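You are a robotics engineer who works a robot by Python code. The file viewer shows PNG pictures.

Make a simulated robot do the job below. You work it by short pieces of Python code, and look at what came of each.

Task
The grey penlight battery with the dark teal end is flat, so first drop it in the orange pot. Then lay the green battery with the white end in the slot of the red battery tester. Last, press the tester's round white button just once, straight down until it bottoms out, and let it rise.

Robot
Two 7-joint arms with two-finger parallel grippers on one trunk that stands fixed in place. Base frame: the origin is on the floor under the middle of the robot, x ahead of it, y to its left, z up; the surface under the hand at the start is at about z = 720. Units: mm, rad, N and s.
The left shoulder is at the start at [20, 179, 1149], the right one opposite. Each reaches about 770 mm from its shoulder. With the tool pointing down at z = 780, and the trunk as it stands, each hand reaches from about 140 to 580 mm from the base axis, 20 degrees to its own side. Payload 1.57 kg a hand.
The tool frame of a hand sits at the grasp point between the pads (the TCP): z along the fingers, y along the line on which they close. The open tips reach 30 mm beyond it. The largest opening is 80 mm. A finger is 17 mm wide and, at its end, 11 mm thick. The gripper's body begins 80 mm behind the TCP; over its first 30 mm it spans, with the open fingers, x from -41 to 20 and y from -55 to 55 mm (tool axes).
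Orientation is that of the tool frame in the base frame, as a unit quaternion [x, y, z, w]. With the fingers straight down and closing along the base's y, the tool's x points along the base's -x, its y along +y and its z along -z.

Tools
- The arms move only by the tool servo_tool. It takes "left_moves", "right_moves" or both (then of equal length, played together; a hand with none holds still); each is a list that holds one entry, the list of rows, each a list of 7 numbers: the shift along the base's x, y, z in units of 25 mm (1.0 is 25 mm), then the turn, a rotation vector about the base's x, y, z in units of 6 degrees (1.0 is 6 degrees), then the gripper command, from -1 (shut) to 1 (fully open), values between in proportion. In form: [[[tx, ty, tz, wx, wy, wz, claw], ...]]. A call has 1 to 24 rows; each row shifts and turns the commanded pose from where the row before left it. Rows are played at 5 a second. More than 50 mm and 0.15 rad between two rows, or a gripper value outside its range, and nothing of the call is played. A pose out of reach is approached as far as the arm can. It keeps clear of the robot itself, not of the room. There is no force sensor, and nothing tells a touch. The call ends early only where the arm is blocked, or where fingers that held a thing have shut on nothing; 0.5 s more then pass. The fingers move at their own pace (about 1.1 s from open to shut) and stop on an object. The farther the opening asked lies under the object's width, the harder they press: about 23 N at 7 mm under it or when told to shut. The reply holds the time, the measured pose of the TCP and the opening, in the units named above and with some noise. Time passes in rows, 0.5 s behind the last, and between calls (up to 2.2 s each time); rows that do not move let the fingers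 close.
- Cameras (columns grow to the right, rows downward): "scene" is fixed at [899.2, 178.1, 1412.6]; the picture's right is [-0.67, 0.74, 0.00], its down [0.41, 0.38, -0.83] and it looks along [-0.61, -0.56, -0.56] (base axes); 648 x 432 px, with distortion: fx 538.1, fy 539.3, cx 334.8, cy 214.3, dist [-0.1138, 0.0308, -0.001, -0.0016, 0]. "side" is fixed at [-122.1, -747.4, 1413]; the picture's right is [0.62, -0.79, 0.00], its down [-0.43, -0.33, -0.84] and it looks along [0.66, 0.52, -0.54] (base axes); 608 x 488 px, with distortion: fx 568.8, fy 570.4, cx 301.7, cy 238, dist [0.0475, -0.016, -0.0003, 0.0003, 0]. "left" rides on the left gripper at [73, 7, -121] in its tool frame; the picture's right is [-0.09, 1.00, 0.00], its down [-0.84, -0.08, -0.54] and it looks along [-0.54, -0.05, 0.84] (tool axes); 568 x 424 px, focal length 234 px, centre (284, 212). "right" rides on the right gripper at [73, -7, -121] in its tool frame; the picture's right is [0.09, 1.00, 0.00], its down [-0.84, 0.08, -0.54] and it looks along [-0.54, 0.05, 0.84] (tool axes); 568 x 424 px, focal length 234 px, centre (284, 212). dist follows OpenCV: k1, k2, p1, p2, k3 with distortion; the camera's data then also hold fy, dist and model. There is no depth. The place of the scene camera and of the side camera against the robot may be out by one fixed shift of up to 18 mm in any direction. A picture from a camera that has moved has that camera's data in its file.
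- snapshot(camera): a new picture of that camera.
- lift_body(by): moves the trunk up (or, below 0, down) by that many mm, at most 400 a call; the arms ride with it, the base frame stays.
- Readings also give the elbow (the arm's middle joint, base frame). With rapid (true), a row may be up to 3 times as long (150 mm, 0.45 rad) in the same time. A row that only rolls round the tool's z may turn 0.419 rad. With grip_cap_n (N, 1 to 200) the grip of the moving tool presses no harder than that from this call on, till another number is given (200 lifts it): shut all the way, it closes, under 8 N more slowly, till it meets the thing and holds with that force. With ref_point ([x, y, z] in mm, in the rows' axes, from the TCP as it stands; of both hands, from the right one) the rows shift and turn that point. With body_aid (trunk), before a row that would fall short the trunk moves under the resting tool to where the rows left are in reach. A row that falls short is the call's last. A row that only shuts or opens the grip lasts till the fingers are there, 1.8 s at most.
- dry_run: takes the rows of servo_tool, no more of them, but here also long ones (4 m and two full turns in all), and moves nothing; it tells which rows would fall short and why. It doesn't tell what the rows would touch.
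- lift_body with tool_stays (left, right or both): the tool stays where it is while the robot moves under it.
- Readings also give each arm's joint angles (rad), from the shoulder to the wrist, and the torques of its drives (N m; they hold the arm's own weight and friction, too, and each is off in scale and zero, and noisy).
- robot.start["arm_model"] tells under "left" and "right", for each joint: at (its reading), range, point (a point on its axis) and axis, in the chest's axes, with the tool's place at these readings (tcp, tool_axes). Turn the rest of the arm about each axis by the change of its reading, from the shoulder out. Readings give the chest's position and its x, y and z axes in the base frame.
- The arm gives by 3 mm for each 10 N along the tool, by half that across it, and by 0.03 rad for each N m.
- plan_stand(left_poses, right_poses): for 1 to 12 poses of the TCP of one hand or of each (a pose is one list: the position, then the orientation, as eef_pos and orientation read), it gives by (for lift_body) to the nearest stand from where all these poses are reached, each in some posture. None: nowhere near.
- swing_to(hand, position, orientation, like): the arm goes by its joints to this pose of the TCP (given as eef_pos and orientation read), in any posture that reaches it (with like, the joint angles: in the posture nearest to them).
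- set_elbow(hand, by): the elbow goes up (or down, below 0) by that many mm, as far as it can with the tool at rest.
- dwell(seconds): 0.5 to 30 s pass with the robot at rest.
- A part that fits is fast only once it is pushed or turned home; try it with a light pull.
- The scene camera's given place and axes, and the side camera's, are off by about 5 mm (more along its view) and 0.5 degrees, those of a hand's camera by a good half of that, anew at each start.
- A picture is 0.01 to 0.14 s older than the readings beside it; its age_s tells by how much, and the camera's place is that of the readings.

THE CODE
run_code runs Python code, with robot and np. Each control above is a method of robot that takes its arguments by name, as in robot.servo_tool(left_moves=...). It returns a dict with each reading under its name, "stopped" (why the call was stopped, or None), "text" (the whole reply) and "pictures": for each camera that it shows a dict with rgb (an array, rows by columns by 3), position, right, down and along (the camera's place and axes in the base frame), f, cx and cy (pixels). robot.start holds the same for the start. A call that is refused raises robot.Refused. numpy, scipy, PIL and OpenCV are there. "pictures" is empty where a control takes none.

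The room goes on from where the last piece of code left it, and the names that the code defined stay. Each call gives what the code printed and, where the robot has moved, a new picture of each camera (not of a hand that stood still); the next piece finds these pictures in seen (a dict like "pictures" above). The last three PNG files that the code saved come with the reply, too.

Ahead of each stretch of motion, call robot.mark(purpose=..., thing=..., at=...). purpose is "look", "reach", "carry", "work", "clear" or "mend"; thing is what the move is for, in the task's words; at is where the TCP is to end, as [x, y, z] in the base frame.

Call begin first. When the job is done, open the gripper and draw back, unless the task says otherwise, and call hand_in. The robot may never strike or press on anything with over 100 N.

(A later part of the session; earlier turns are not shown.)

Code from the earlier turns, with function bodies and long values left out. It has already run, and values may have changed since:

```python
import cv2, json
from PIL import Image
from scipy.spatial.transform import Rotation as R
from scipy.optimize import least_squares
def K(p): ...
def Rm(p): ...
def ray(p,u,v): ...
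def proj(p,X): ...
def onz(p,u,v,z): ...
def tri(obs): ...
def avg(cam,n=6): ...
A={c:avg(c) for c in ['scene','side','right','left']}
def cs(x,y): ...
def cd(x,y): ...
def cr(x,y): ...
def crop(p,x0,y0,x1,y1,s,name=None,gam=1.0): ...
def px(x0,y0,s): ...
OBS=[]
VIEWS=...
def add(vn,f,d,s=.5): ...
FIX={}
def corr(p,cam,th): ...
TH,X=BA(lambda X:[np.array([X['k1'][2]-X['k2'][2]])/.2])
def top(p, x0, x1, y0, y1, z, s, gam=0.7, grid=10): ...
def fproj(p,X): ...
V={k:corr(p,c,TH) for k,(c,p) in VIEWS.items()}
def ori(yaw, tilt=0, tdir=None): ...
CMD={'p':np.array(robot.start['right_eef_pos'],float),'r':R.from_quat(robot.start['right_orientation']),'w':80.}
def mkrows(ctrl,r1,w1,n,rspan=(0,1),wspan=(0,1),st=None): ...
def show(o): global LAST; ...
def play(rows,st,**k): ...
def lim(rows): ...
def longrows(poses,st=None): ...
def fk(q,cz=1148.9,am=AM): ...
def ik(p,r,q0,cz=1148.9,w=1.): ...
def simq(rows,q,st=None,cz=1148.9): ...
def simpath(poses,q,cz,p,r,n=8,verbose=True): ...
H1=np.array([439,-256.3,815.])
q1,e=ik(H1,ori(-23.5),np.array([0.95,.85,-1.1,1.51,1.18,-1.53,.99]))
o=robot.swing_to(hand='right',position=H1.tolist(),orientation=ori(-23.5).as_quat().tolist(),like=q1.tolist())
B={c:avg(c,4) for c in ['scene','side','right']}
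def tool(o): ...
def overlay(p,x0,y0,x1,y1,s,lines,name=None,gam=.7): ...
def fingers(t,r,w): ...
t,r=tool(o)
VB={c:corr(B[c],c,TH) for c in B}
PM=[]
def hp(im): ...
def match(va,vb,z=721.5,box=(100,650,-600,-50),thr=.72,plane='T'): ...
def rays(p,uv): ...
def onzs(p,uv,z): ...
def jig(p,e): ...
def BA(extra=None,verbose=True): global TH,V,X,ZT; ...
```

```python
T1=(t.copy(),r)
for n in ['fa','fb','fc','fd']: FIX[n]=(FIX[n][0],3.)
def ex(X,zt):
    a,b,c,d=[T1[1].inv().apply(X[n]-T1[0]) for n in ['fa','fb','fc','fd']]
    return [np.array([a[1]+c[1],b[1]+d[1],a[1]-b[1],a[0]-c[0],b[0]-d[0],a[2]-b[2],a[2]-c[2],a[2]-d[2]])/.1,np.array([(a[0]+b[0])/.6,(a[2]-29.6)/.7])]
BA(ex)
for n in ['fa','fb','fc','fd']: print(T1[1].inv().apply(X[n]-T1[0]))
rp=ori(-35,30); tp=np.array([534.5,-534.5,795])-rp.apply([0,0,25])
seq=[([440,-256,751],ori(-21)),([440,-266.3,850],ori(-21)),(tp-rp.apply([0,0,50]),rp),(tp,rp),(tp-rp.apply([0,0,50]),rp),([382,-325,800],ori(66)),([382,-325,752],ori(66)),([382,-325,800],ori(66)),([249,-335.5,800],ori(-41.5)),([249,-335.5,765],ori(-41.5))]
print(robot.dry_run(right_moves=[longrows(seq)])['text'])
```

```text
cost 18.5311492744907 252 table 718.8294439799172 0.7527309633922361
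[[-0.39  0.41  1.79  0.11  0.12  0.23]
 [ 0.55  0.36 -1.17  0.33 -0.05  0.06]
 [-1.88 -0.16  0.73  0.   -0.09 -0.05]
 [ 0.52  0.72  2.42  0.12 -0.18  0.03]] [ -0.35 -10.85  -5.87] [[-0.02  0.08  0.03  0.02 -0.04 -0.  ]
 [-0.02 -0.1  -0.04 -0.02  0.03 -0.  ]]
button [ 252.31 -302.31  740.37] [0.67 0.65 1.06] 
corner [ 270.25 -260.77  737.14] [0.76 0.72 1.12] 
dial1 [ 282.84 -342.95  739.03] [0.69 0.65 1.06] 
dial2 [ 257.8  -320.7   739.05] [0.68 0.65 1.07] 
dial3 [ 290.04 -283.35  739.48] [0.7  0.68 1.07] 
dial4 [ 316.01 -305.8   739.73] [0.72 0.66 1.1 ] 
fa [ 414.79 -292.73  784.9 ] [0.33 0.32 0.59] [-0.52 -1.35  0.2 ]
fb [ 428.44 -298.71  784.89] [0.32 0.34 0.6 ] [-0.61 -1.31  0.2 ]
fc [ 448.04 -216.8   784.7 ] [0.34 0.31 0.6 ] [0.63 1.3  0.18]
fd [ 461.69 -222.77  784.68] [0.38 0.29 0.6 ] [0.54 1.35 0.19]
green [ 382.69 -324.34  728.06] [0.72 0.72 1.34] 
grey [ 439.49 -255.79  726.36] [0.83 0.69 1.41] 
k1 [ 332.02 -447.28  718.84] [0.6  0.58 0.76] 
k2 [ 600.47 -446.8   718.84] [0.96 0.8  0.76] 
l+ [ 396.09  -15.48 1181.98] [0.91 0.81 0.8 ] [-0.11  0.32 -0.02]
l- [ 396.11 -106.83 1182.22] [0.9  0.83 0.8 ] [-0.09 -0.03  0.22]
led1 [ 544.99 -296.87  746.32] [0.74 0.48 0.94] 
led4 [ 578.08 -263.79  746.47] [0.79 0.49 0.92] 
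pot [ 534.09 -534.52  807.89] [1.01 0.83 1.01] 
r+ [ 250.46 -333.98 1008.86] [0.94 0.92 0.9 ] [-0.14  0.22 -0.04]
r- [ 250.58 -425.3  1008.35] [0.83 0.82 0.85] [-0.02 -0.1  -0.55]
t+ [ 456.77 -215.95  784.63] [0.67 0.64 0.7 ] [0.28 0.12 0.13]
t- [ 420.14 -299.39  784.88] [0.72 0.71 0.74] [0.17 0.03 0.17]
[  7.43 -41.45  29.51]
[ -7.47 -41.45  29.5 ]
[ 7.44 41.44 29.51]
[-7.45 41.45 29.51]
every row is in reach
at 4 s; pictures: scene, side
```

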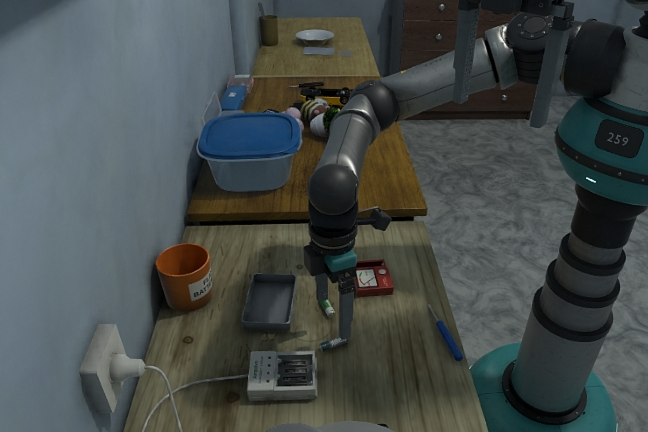

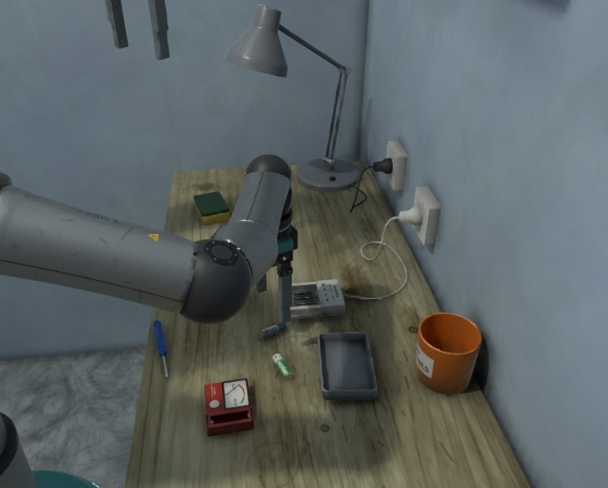

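```python
CMD.update(p=T1[0].copy(),r=T1[1])
G1=[439.6,-255.9,751.5]
rows,st=mkrows([[439.6,-255.9,790],G1],ori(-21),32,7,rspan=(0,.7),wspan=(0,.5))
robot.mark(purpose='reach',thing='grey penlight battery with the dark teal end',at=G1)
o=play(rows,st); O2=o
C={c:avg(c,4) for c in ['scene','side','right']}
t,r=tool(o)
VC={c:corr(C[c],c,TH) for c in C}
overlay(VC['right'],200,110,380,260,6,fingers(t,r,o['right_gripper_width']),'a.png')
Image.fromarray(top(VC['right'],350,490,-365,-225,ZT+7.2,7)).save('b.png')
```

```text
stopped None t 5.4 pos [440.2, -254.3, 752.5] cmd [ 439.6 -255.9  751.5] rot err deg [0.   0.   0.02] w 31.7
 q [0.86, 0.777, -1.094, 1.388, 1.105, -1.429, 0.89] tau [14.15, 3.42, 5.18, 3.37, -0.1, 0.0, 0.21] elbow [197.9, -365.7, 1011.5] chest [0.1, -0.0, 1149.0]
scene [0. 0. 0.]
side [0. 0. 0.]
right [0. 0. 0.]
at 5 s; pictures: scene, right, side, a.png, b.png
```

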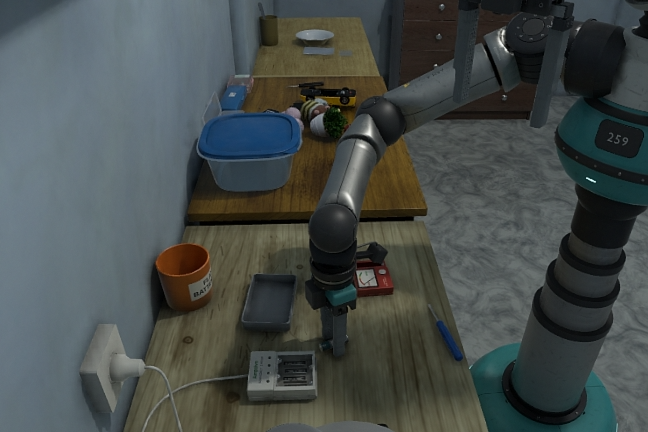

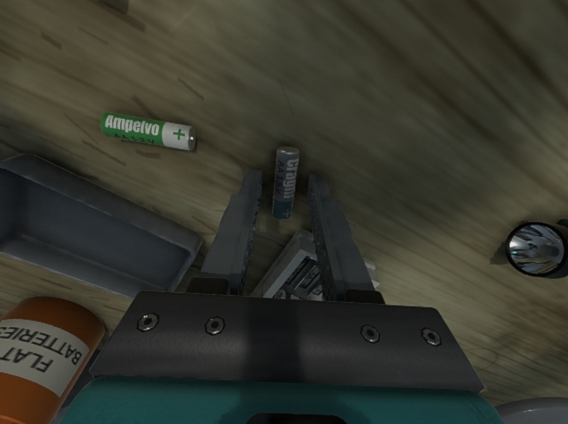

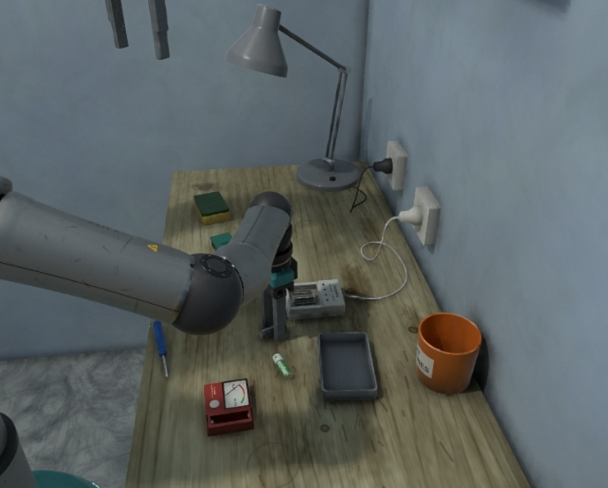

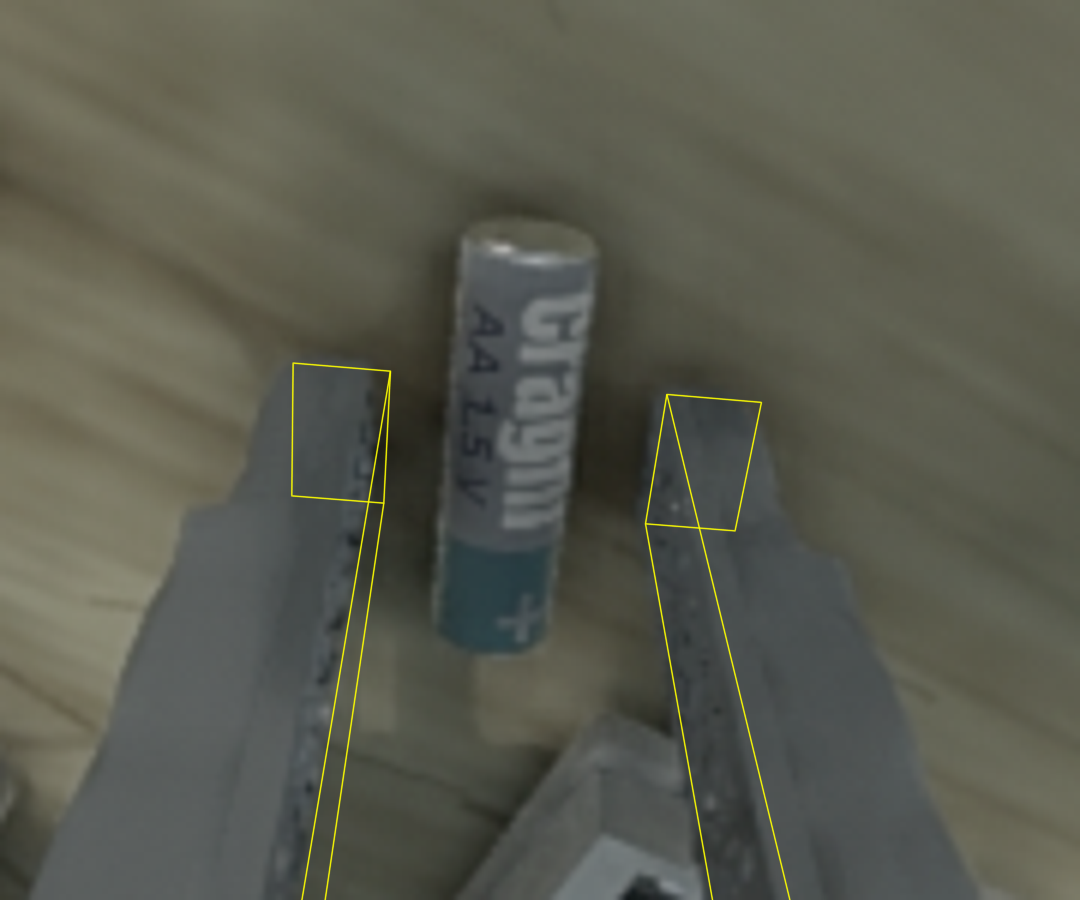

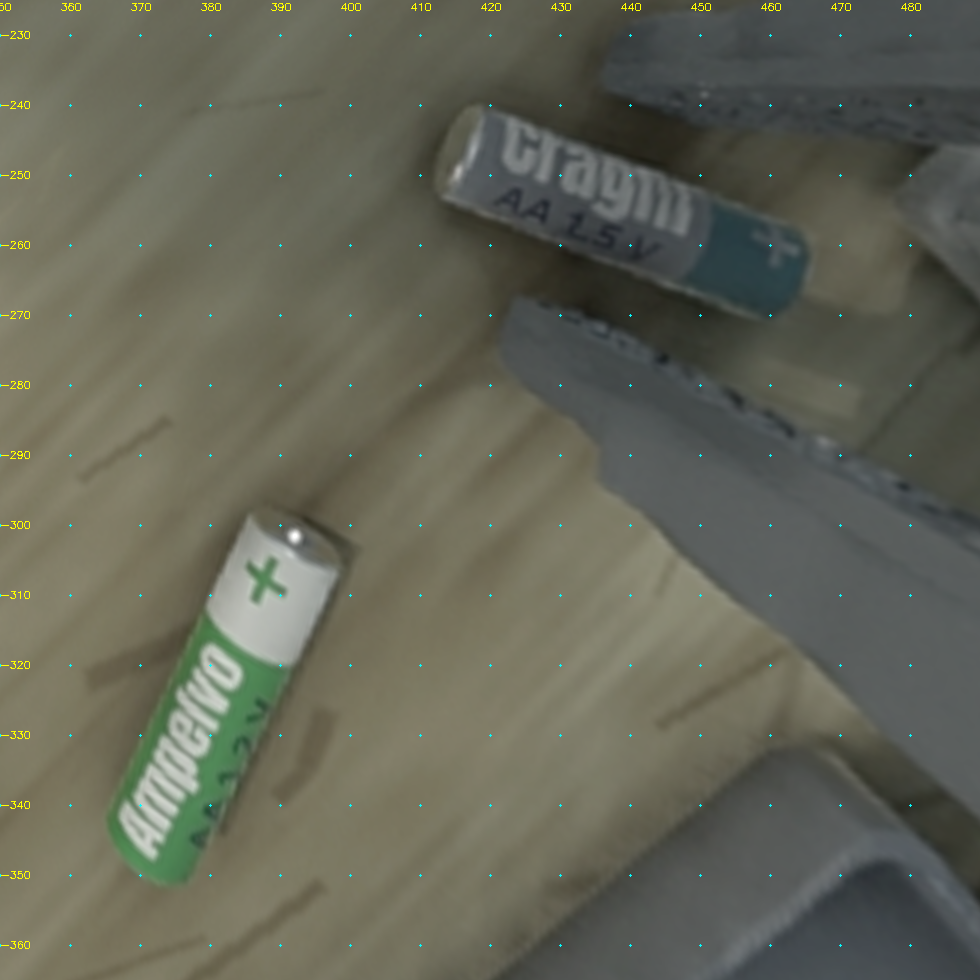

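```python
CMD.update(p=np.array([440.3,-254.5,752.2]))
o=play([[0,0,0,0,0,0,-1]],{'w':0.}); O3=o
D={c:avg(c,4) for c in ['right']}
t,r=tool(o)
overlay(corr(D['right'],'right',TH),200,110,380,260,6,fingers(t,r,o['right_gripper_width']),'a.png')
VIEWS['right2']=('right',C['right'])
match('right1','right2'); match('side0','right2'); match('scene0','right2')
BA(ex,False); print(X['pot'])
a=np.linspace(0,2*np.pi,60); circ=lambda c,rad:(np.array(c)+rad*np.c_[np.cos(a),np.sin(a),0*a],(0,255,255))
Image.fromarray(np.hstack([overlay(V['scene0'],140,230,230,320,8,[circ(X['pot'],45)]),overlay(V['side0'],405,305,495,395,8,[circ(X['pot'],45)])])).save('b.png')
```

```text
stopped None t 6.2 pos [440.2, -254.2, 752.5] cmd [ 440.3 -254.5  752.2] rot err deg [0.   0.   0.02] w 13.3
 q [0.86, 0.777, -1.094, 1.388, 1.103, -1.429, 0.89] tau [14.35, 3.19, 5.21, 3.0, -0.02, -0.08, 0.22] elbow [197.9, -365.7, 1011.5] chest [0.1, -0.0, 1149.0]
right [0. 0. 0.]
right1 right2 2
side0 right2 1
scene0 right2 3
cost 21.267456880359948 264 table 718.8265910376361 0.7485945437324921
[[ 0.11  0.37  2.24  0.12  0.15  0.24]
 [ 1.04  0.23 -0.81  0.34 -0.02  0.06]
 [-2.1   0.25  0.81 -0.04 -0.13 -0.05]
 [ 0.51  0.68  2.5   0.11 -0.19  0.03]] [ -0.47 -10.76  -5.89] [[-0.05  0.09  0.03  0.02 -0.04  0.  ]
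 [-0.13 -0.   -0.06 -0.05  0.02 -0.01]
 [ 0.15 -0.12  0.02  0.03  0.01  0.01]]
[ 533.98 -534.28  807.87]
at 6 s; pictures: scene, right, side, a.png, b.png
```

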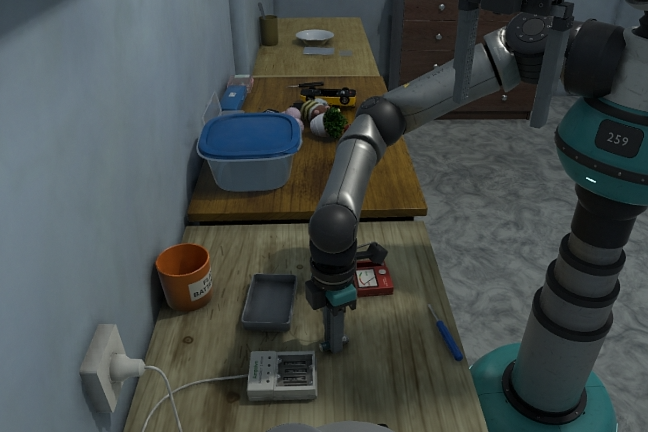

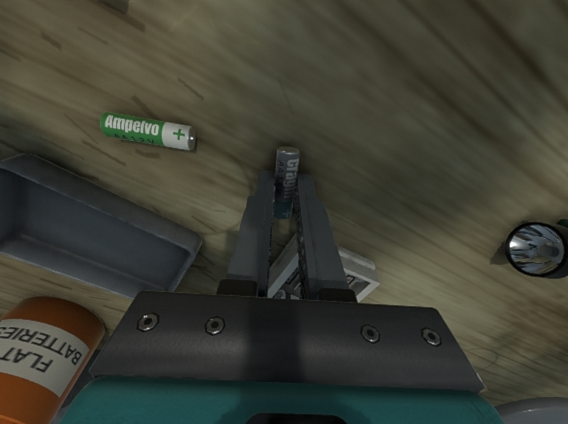

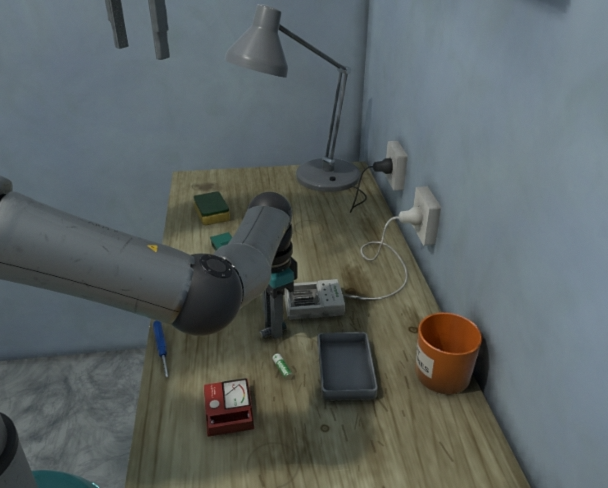

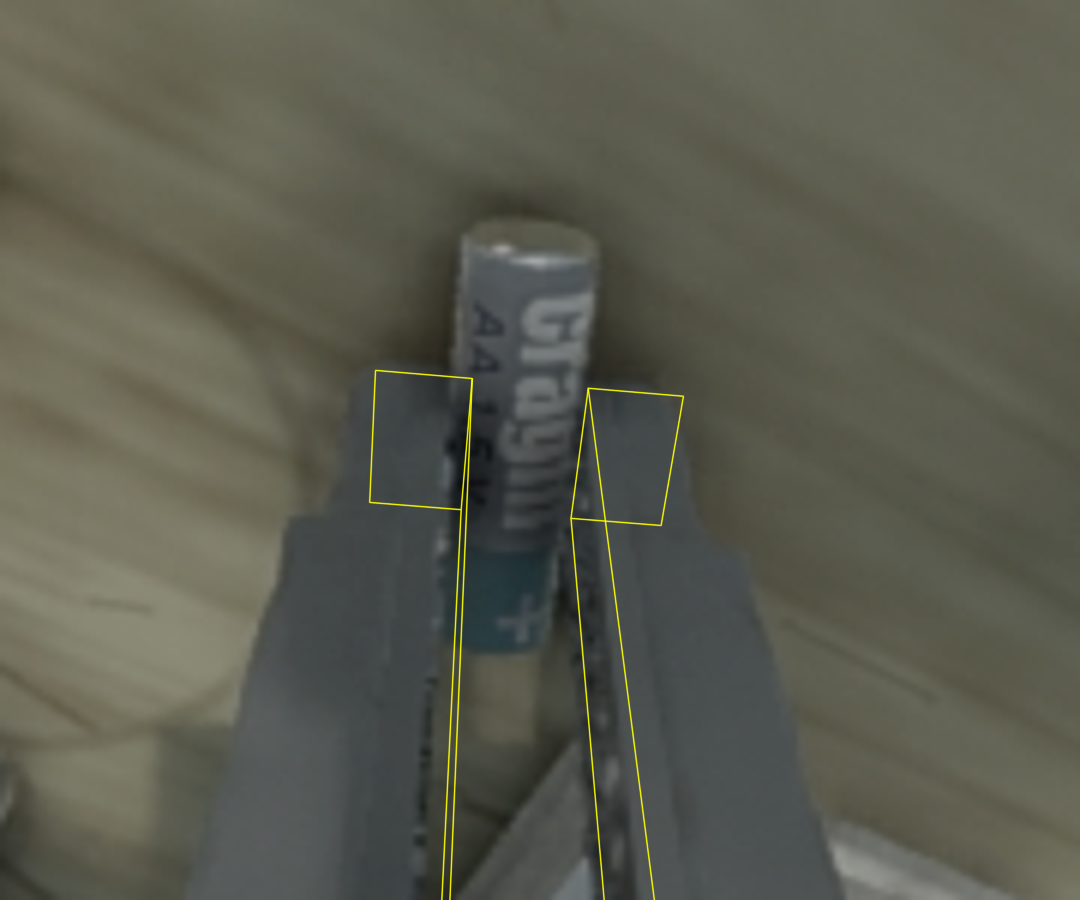

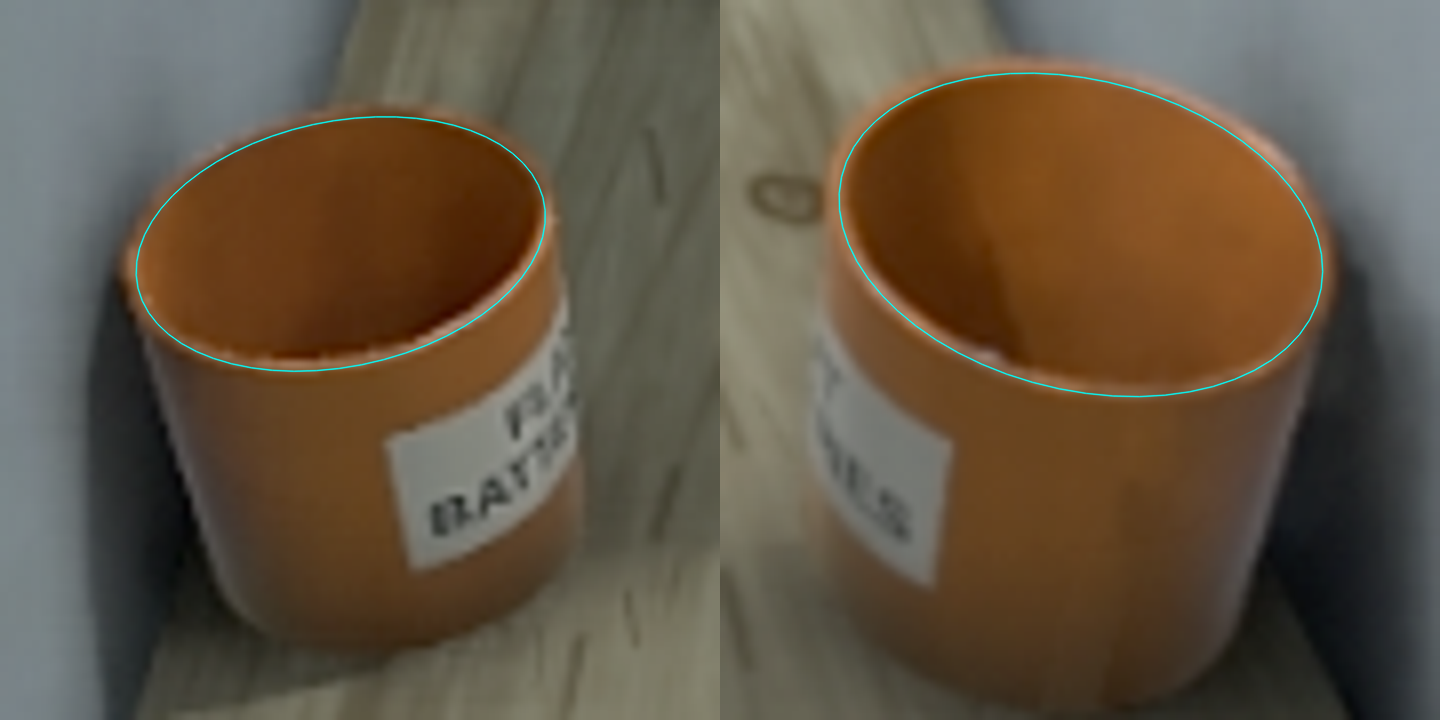

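```python
POT=np.array([534,-534.3,810.])
def poses(rows,st=None):
    st=st or CMD; p,r=st['p'].copy(),st['r']; out=[]
    for w in rows:
        for k in range(4):
            p=p+25*np.array(w[:3])/4; r=R.from_rotvec(np.radians(6*np.array(w[3:6]))/4)*r; out.append((p,r,(w[6]+1)*40))
    return out
def potclear(rows,bat=True,w0=14):
    m=1e9
    for p,r,w in poses(rows):
        w=max(w,w0)
        Q=[[x,s*(w/2+(11 if z>5 else 16)),z] for x in(-8.5,8.5) for s in(-1,1) for z in range(-80,31,5)]
        if bat: Q+=[[x,y,26.5+z] for x in range(-25,26,5) for y,z in((0,7),(7,0),(-7,0),(0,-7))]
        Q=p+r.apply(Q); rr=np.linalg.norm(Q[:,:2]-POT[:2],axis=1)
        m=min(m,np.hypot(np.abs(rr-45.5),np.maximum(Q[:,2]-810,0)).min()-1.5)
    return m
rp=ori(-36,29); tp=np.array([535.5,-535.4,790])-rp.apply([0,0,26.5])
rows,st=mkrows([[440.3,-254.5,865],[455,-400,885],tp+[-10,7,115],tp],rp,0,17,rspan=(.1,.8))
print(tp,lim(rows),potclear(rows)); d=robot.dry_run(right_moves=[rows])['text']; print(d)
if 'every row' in d and potclear(rows)>12 and lim(rows)[0]<50:
    robot.mark(purpose='carry',thing='grey penlight battery to the orange pot',at=tp.tolist())
    o=play(rows,st)
```

```text
[ 525.11 -527.85  813.18] (np.float64(36.07704403520286), np.float64(0.06397431975526677)) 11.185723418938293
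every row is in reach
at 6 s; pictures: scene, side
```

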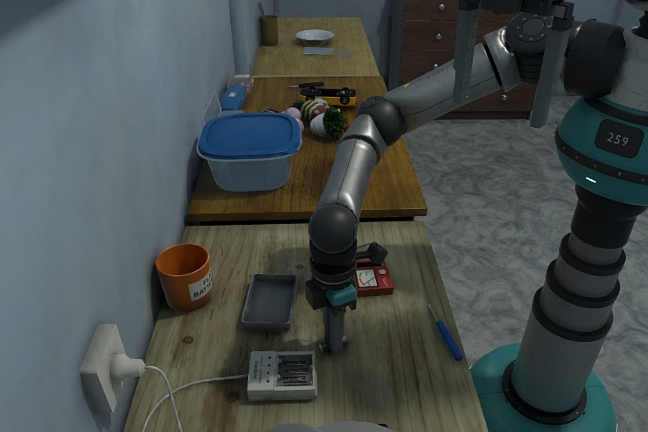

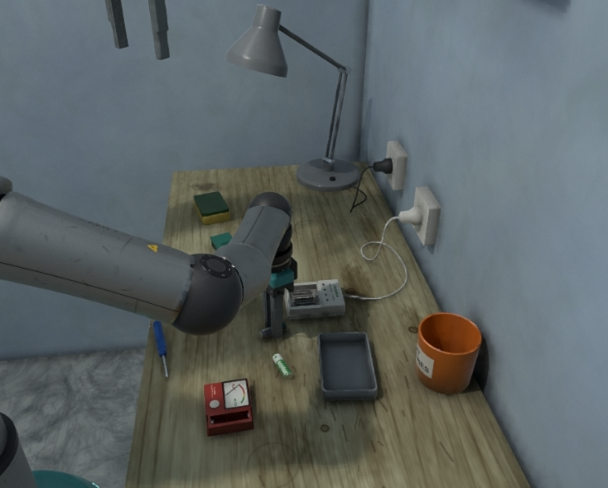

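```python
rows,st=mkrows([[440.3,-254.5,850],[455,-360,880],tp+[-8,14,85],tp+[0,0,80],tp],rp,0,18,rspan=(.1,.75))
print(tp,lim(rows),potclear(rows),max(p[2] for p,_,_ in poses(rows))); d=robot.dry_run(right_moves=[rows])['text']; print(d)
if 'every row' in d and potclear(rows)>14 and lim(rows)[0]<50:
    robot.mark(purpose='carry',thing='grey penlight battery to the orange pot',at=tp.tolist())
    o=play(rows,st)
```

```text
[ 525.11 -527.85  813.18] (np.float64(34.07076277795662), np.float64(0.06506208959442025)) 13.354263208118512 880.4681004334336
every row is in reach
at 6 s; pictures: scene, side
```

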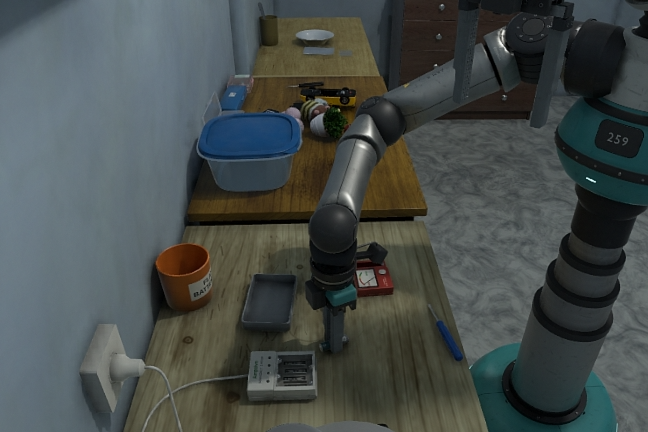

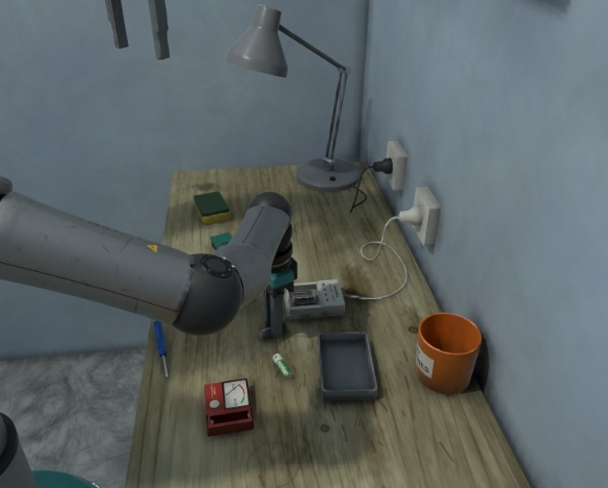

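```python
tp=np.array([537.5,-537,791])-rp.apply([0,0,26.5])
rows,st=mkrows([[440.3,-254.5,850],[455,-360,880],tp+[-12,16,85],tp+[-3,2,80],tp],rp,0,18,rspan=(.1,.75))
print(tp,lim(rows),potclear(rows)); d=robot.dry_run(right_moves=[rows])['text']; print(d)
if 'every row' in d and potclear(rows)>11:
    robot.mark(purpose='carry',thing='grey penlight battery to the orange pot',at=tp.tolist())
    o=play(rows,st)
```

```text
[ 527.11 -529.45  814.18] (np.float64(34.14833647851804), np.float64(0.06506208959442025)) 14.321988166483013
every row is in reach
stopped None t 10.1 pos [529.3, -529.1, 814.5] cmd [ 527.11 -529.45  814.18] rot err deg [-0.16 -0.16  0.13] w 13.3
 q [0.955, 0.911, -0.935, 0.824, 0.96, -0.965, 0.546] tau [14.27, 5.17, 4.07, 2.63, -0.3, 0.32, 0.25] elbow [191.6, -395.3, 1049.5] chest [-0.5, 0.1, 1147.6]
at 10 s; pictures: scene, right, side
```

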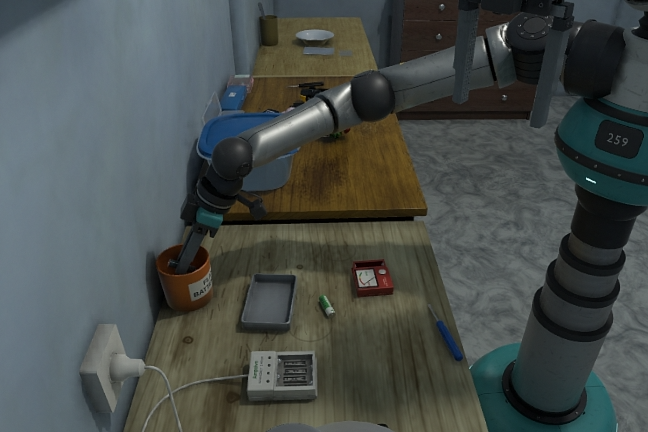

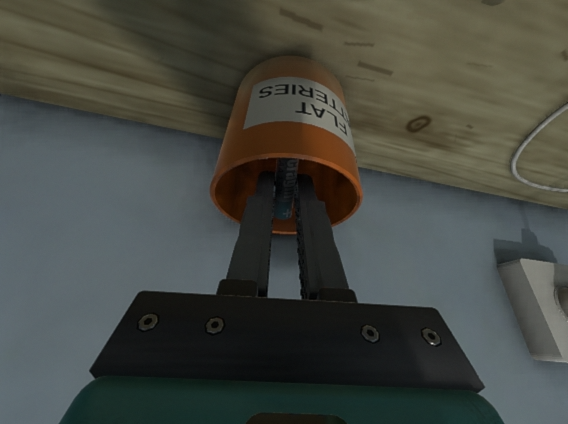

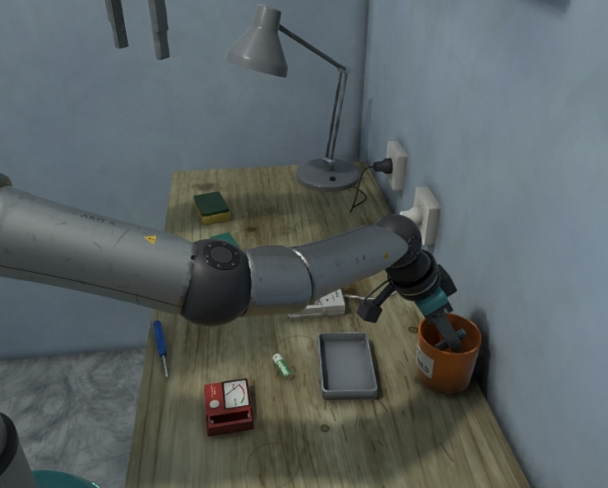

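```python
robot.mark(purpose='clear',thing='grey penlight battery in the orange pot',at=tp.tolist())
o=play([[0,0,0,0,0,0,28/40-1]],{'w':28.})
S={c:avg(c,10) for c in ['scene','side']}
Image.fromarray(np.hstack([np.array(crop(A['right'],285,88,357,160,10,None,.55)),np.array(crop(S['side'],195,370,267,442,10,None,.55))])).save('a.png')
Image.fromarray(np.hstack([np.array(crop(A['left'],120,5,192,77,10,None,.55)),np.array(crop(S['scene'],336,243,408,315,10,None,.55))])).save('b.png')
```

```text
stopped None t 10.7 pos [529.3, -529.1, 814.4] cmd [ 527.11 -529.45  814.18] rot err deg [-0.16 -0.16  0.13] w 28.2
 q [0.955, 0.911, -0.935, 0.824, 0.96, -0.965, 0.546] tau [14.74, 5.09, 4.16, 2.54, -0.23, 0.29, 0.21] elbow [189.6, -393.7, 1046.3] chest [-0.5, 0.1, 1147.6]
scene [0. 0. 0.]
side [0. 0. 0.]
at 11 s; pictures: scene, right, side, a.png, b.png
```

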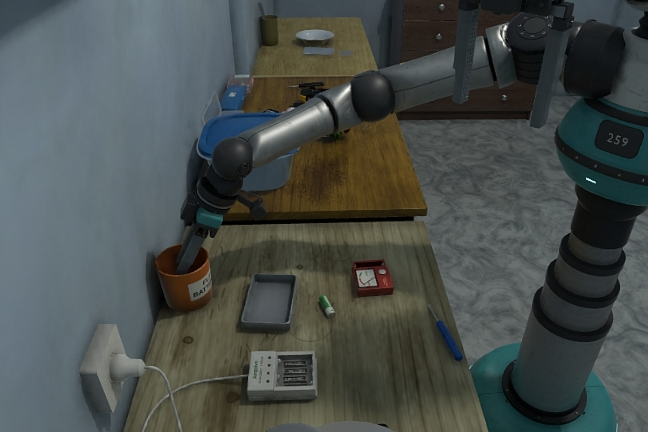

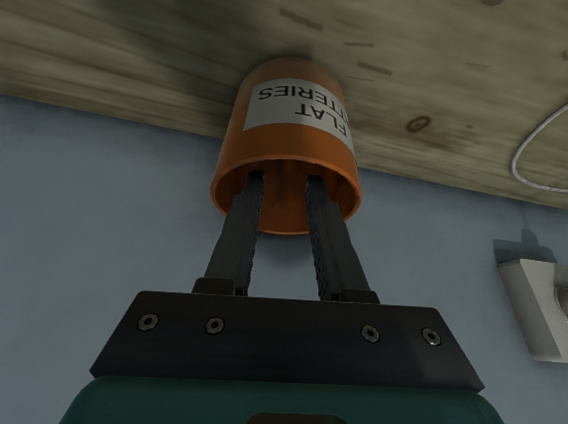

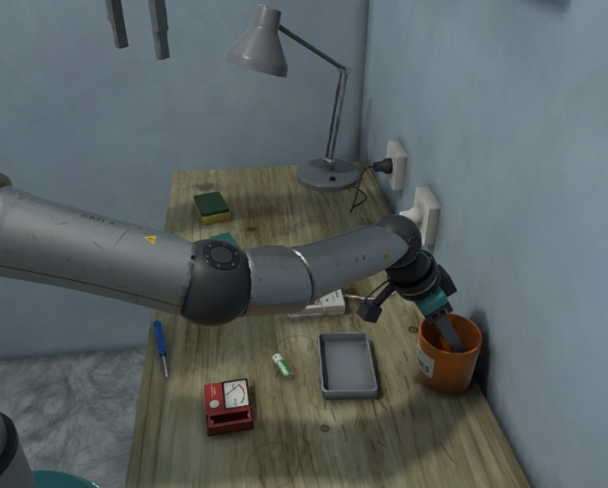

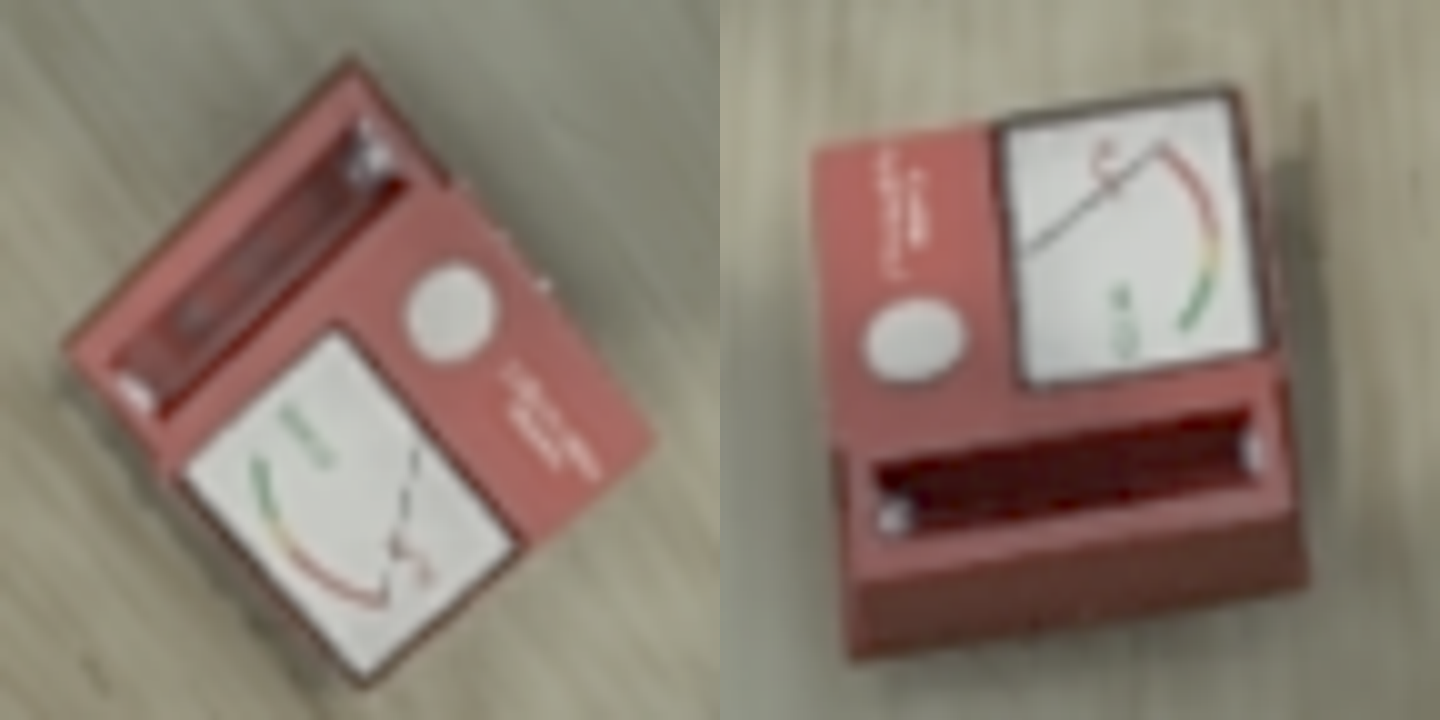

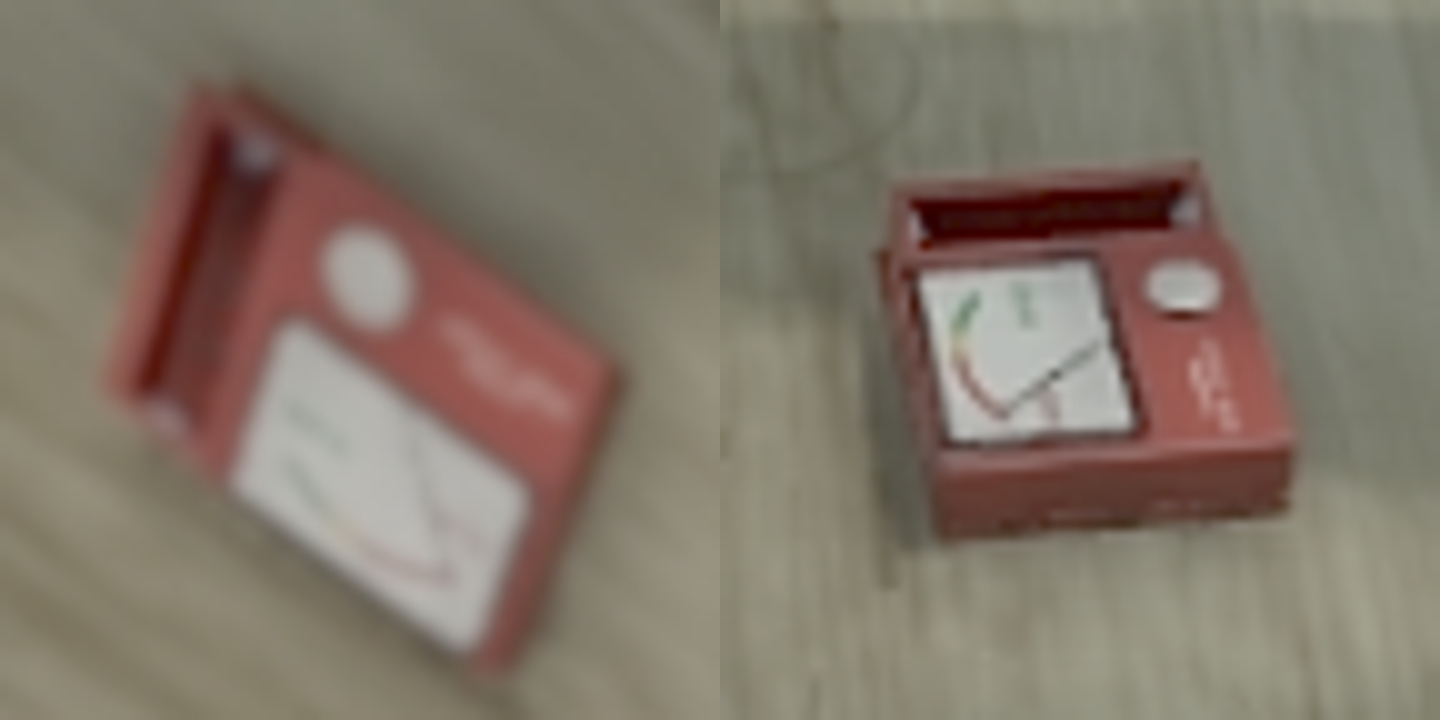

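```python
H2=np.array([382.3,-324.3,800.])
rows,st=mkrows([tp+[-22,16,70],[440,-430,890],H2+[0,0,55],H2],ori(66),32,17,rspan=(.1,.97),wspan=(.4,.6))
print(lim(rows),potclear(rows,False)); d=robot.dry_run(right_moves=[rows])['text']; print(d)
if lim(rows)[1]>.149:
    rows,st=mkrows([tp+[-22,16,70],[440,-430,890],H2+[0,0,55],H2],ori(66),32,20,rspan=(.1,.98),wspan=(.4,.45))
    print(lim(rows),potclear(rows,False)); d=robot.dry_run(right_moves=[rows])['text']; print(d)
if 'every row' in d and potclear(rows,False)>8 and lim(rows)[1]<.15:
    robot.mark(purpose='reach',thing='green battery with the white end',at=[382.3,-324.3,753])
    o=play(rows,st); O4=o
    E={c:avg(c,6) for c in ['scene','side','right']}
```

```text
(np.float64(27.90104037890505), np.float64(0.16557584150772212)) 5.16330792378104
every row is in reach
(np.float64(23.656249665254126), np.float64(0.13941585886711697)) 4.762664430423985
every row is in reach
at 11 s; pictures: scene, side
```

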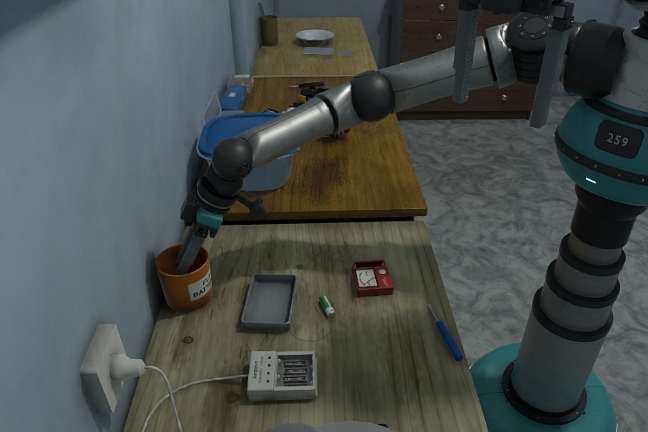

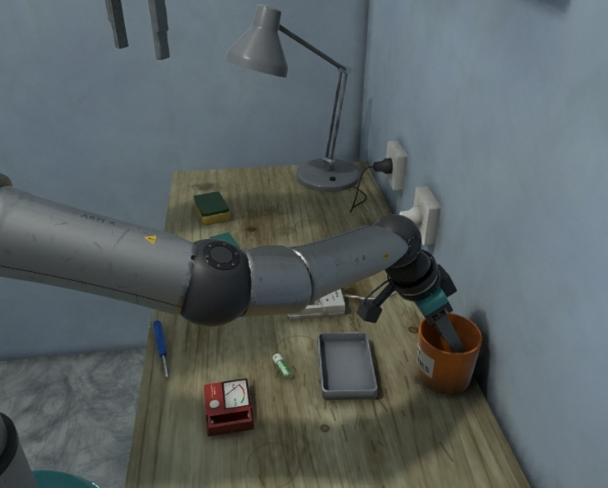

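```python
rows,st=mkrows([tp+[-5,4,60],tp+[-25,20,85],[420,-400,875],H2+[0,0,45],H2],ori(66),32,21,rspan=(.19,1),wspan=(.42,.47))
print(lim(rows),potclear(rows,False),potclear([[0,0,0,0,0,0,28/40-1]],False),max(p[2] for p,_,_ in poses(rows))); d=robot.dry_run(right_moves=[rows])['text']; print(d)
if 'every row' in d and potclear(rows,False)>7 and lim(rows)[1]<.15:
    robot.mark(purpose='reach',thing='green battery with the white end',at=[382.3,-324.3,753])
    o=play(rows,st); O4=o
    E={c:avg(c,6) for c in ['scene','side','right']}
```

```text
(np.float64(23.454048254320853), np.float64(0.14438727815463262)) 9.831431196135414 9.672708178186465 875.304413458311
every row is in reach
stopped None t 15.6 pos [381.2, -323.8, 800.1] cmd [ 382.3 -324.3  800. ] rot err deg [ 0.    0.   -0.08] w 31.9
 q [0.853, 1.131, -1.112, 1.695, 1.262, -1.405, -0.634] tau [11.61, 4.87, 5.59, 1.98, -0.04, -0.16, 0.19] elbow [137.9, -432.0, 1064.2] chest [-0.9, 0.2, 1149.1]
scene [0. 0. 0.]
side [0. 0. 0.]
right [0. 0. 0.]
at 16 s; pictures: scene, right, side
```

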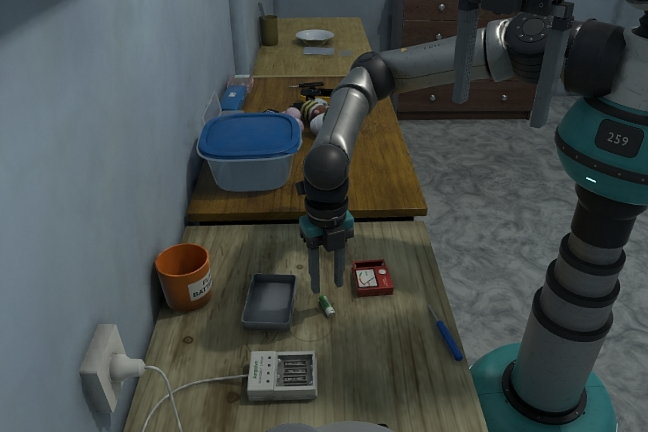

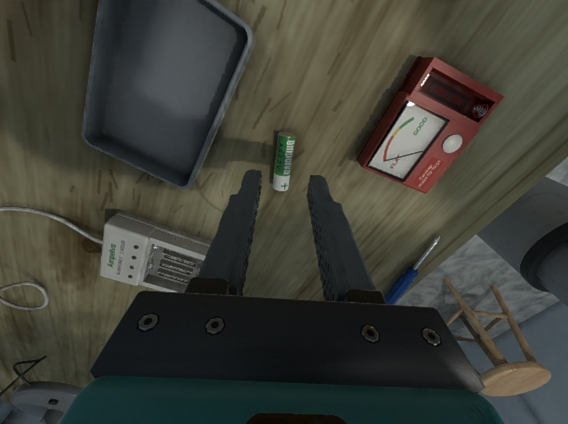

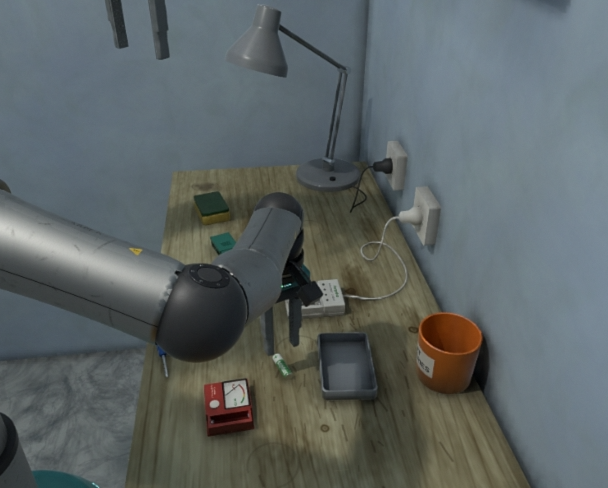

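```python
crop(E['right'],350,45,515,200,8,'a.png',.55)
crop(E['right'],240,115,330,215,10,'b.png',.7)
crop(E['right'],100,220,180,300,8,'c.png',.7)
```

```text
at 16 s; pictures: a.png, b.png, c.png
```

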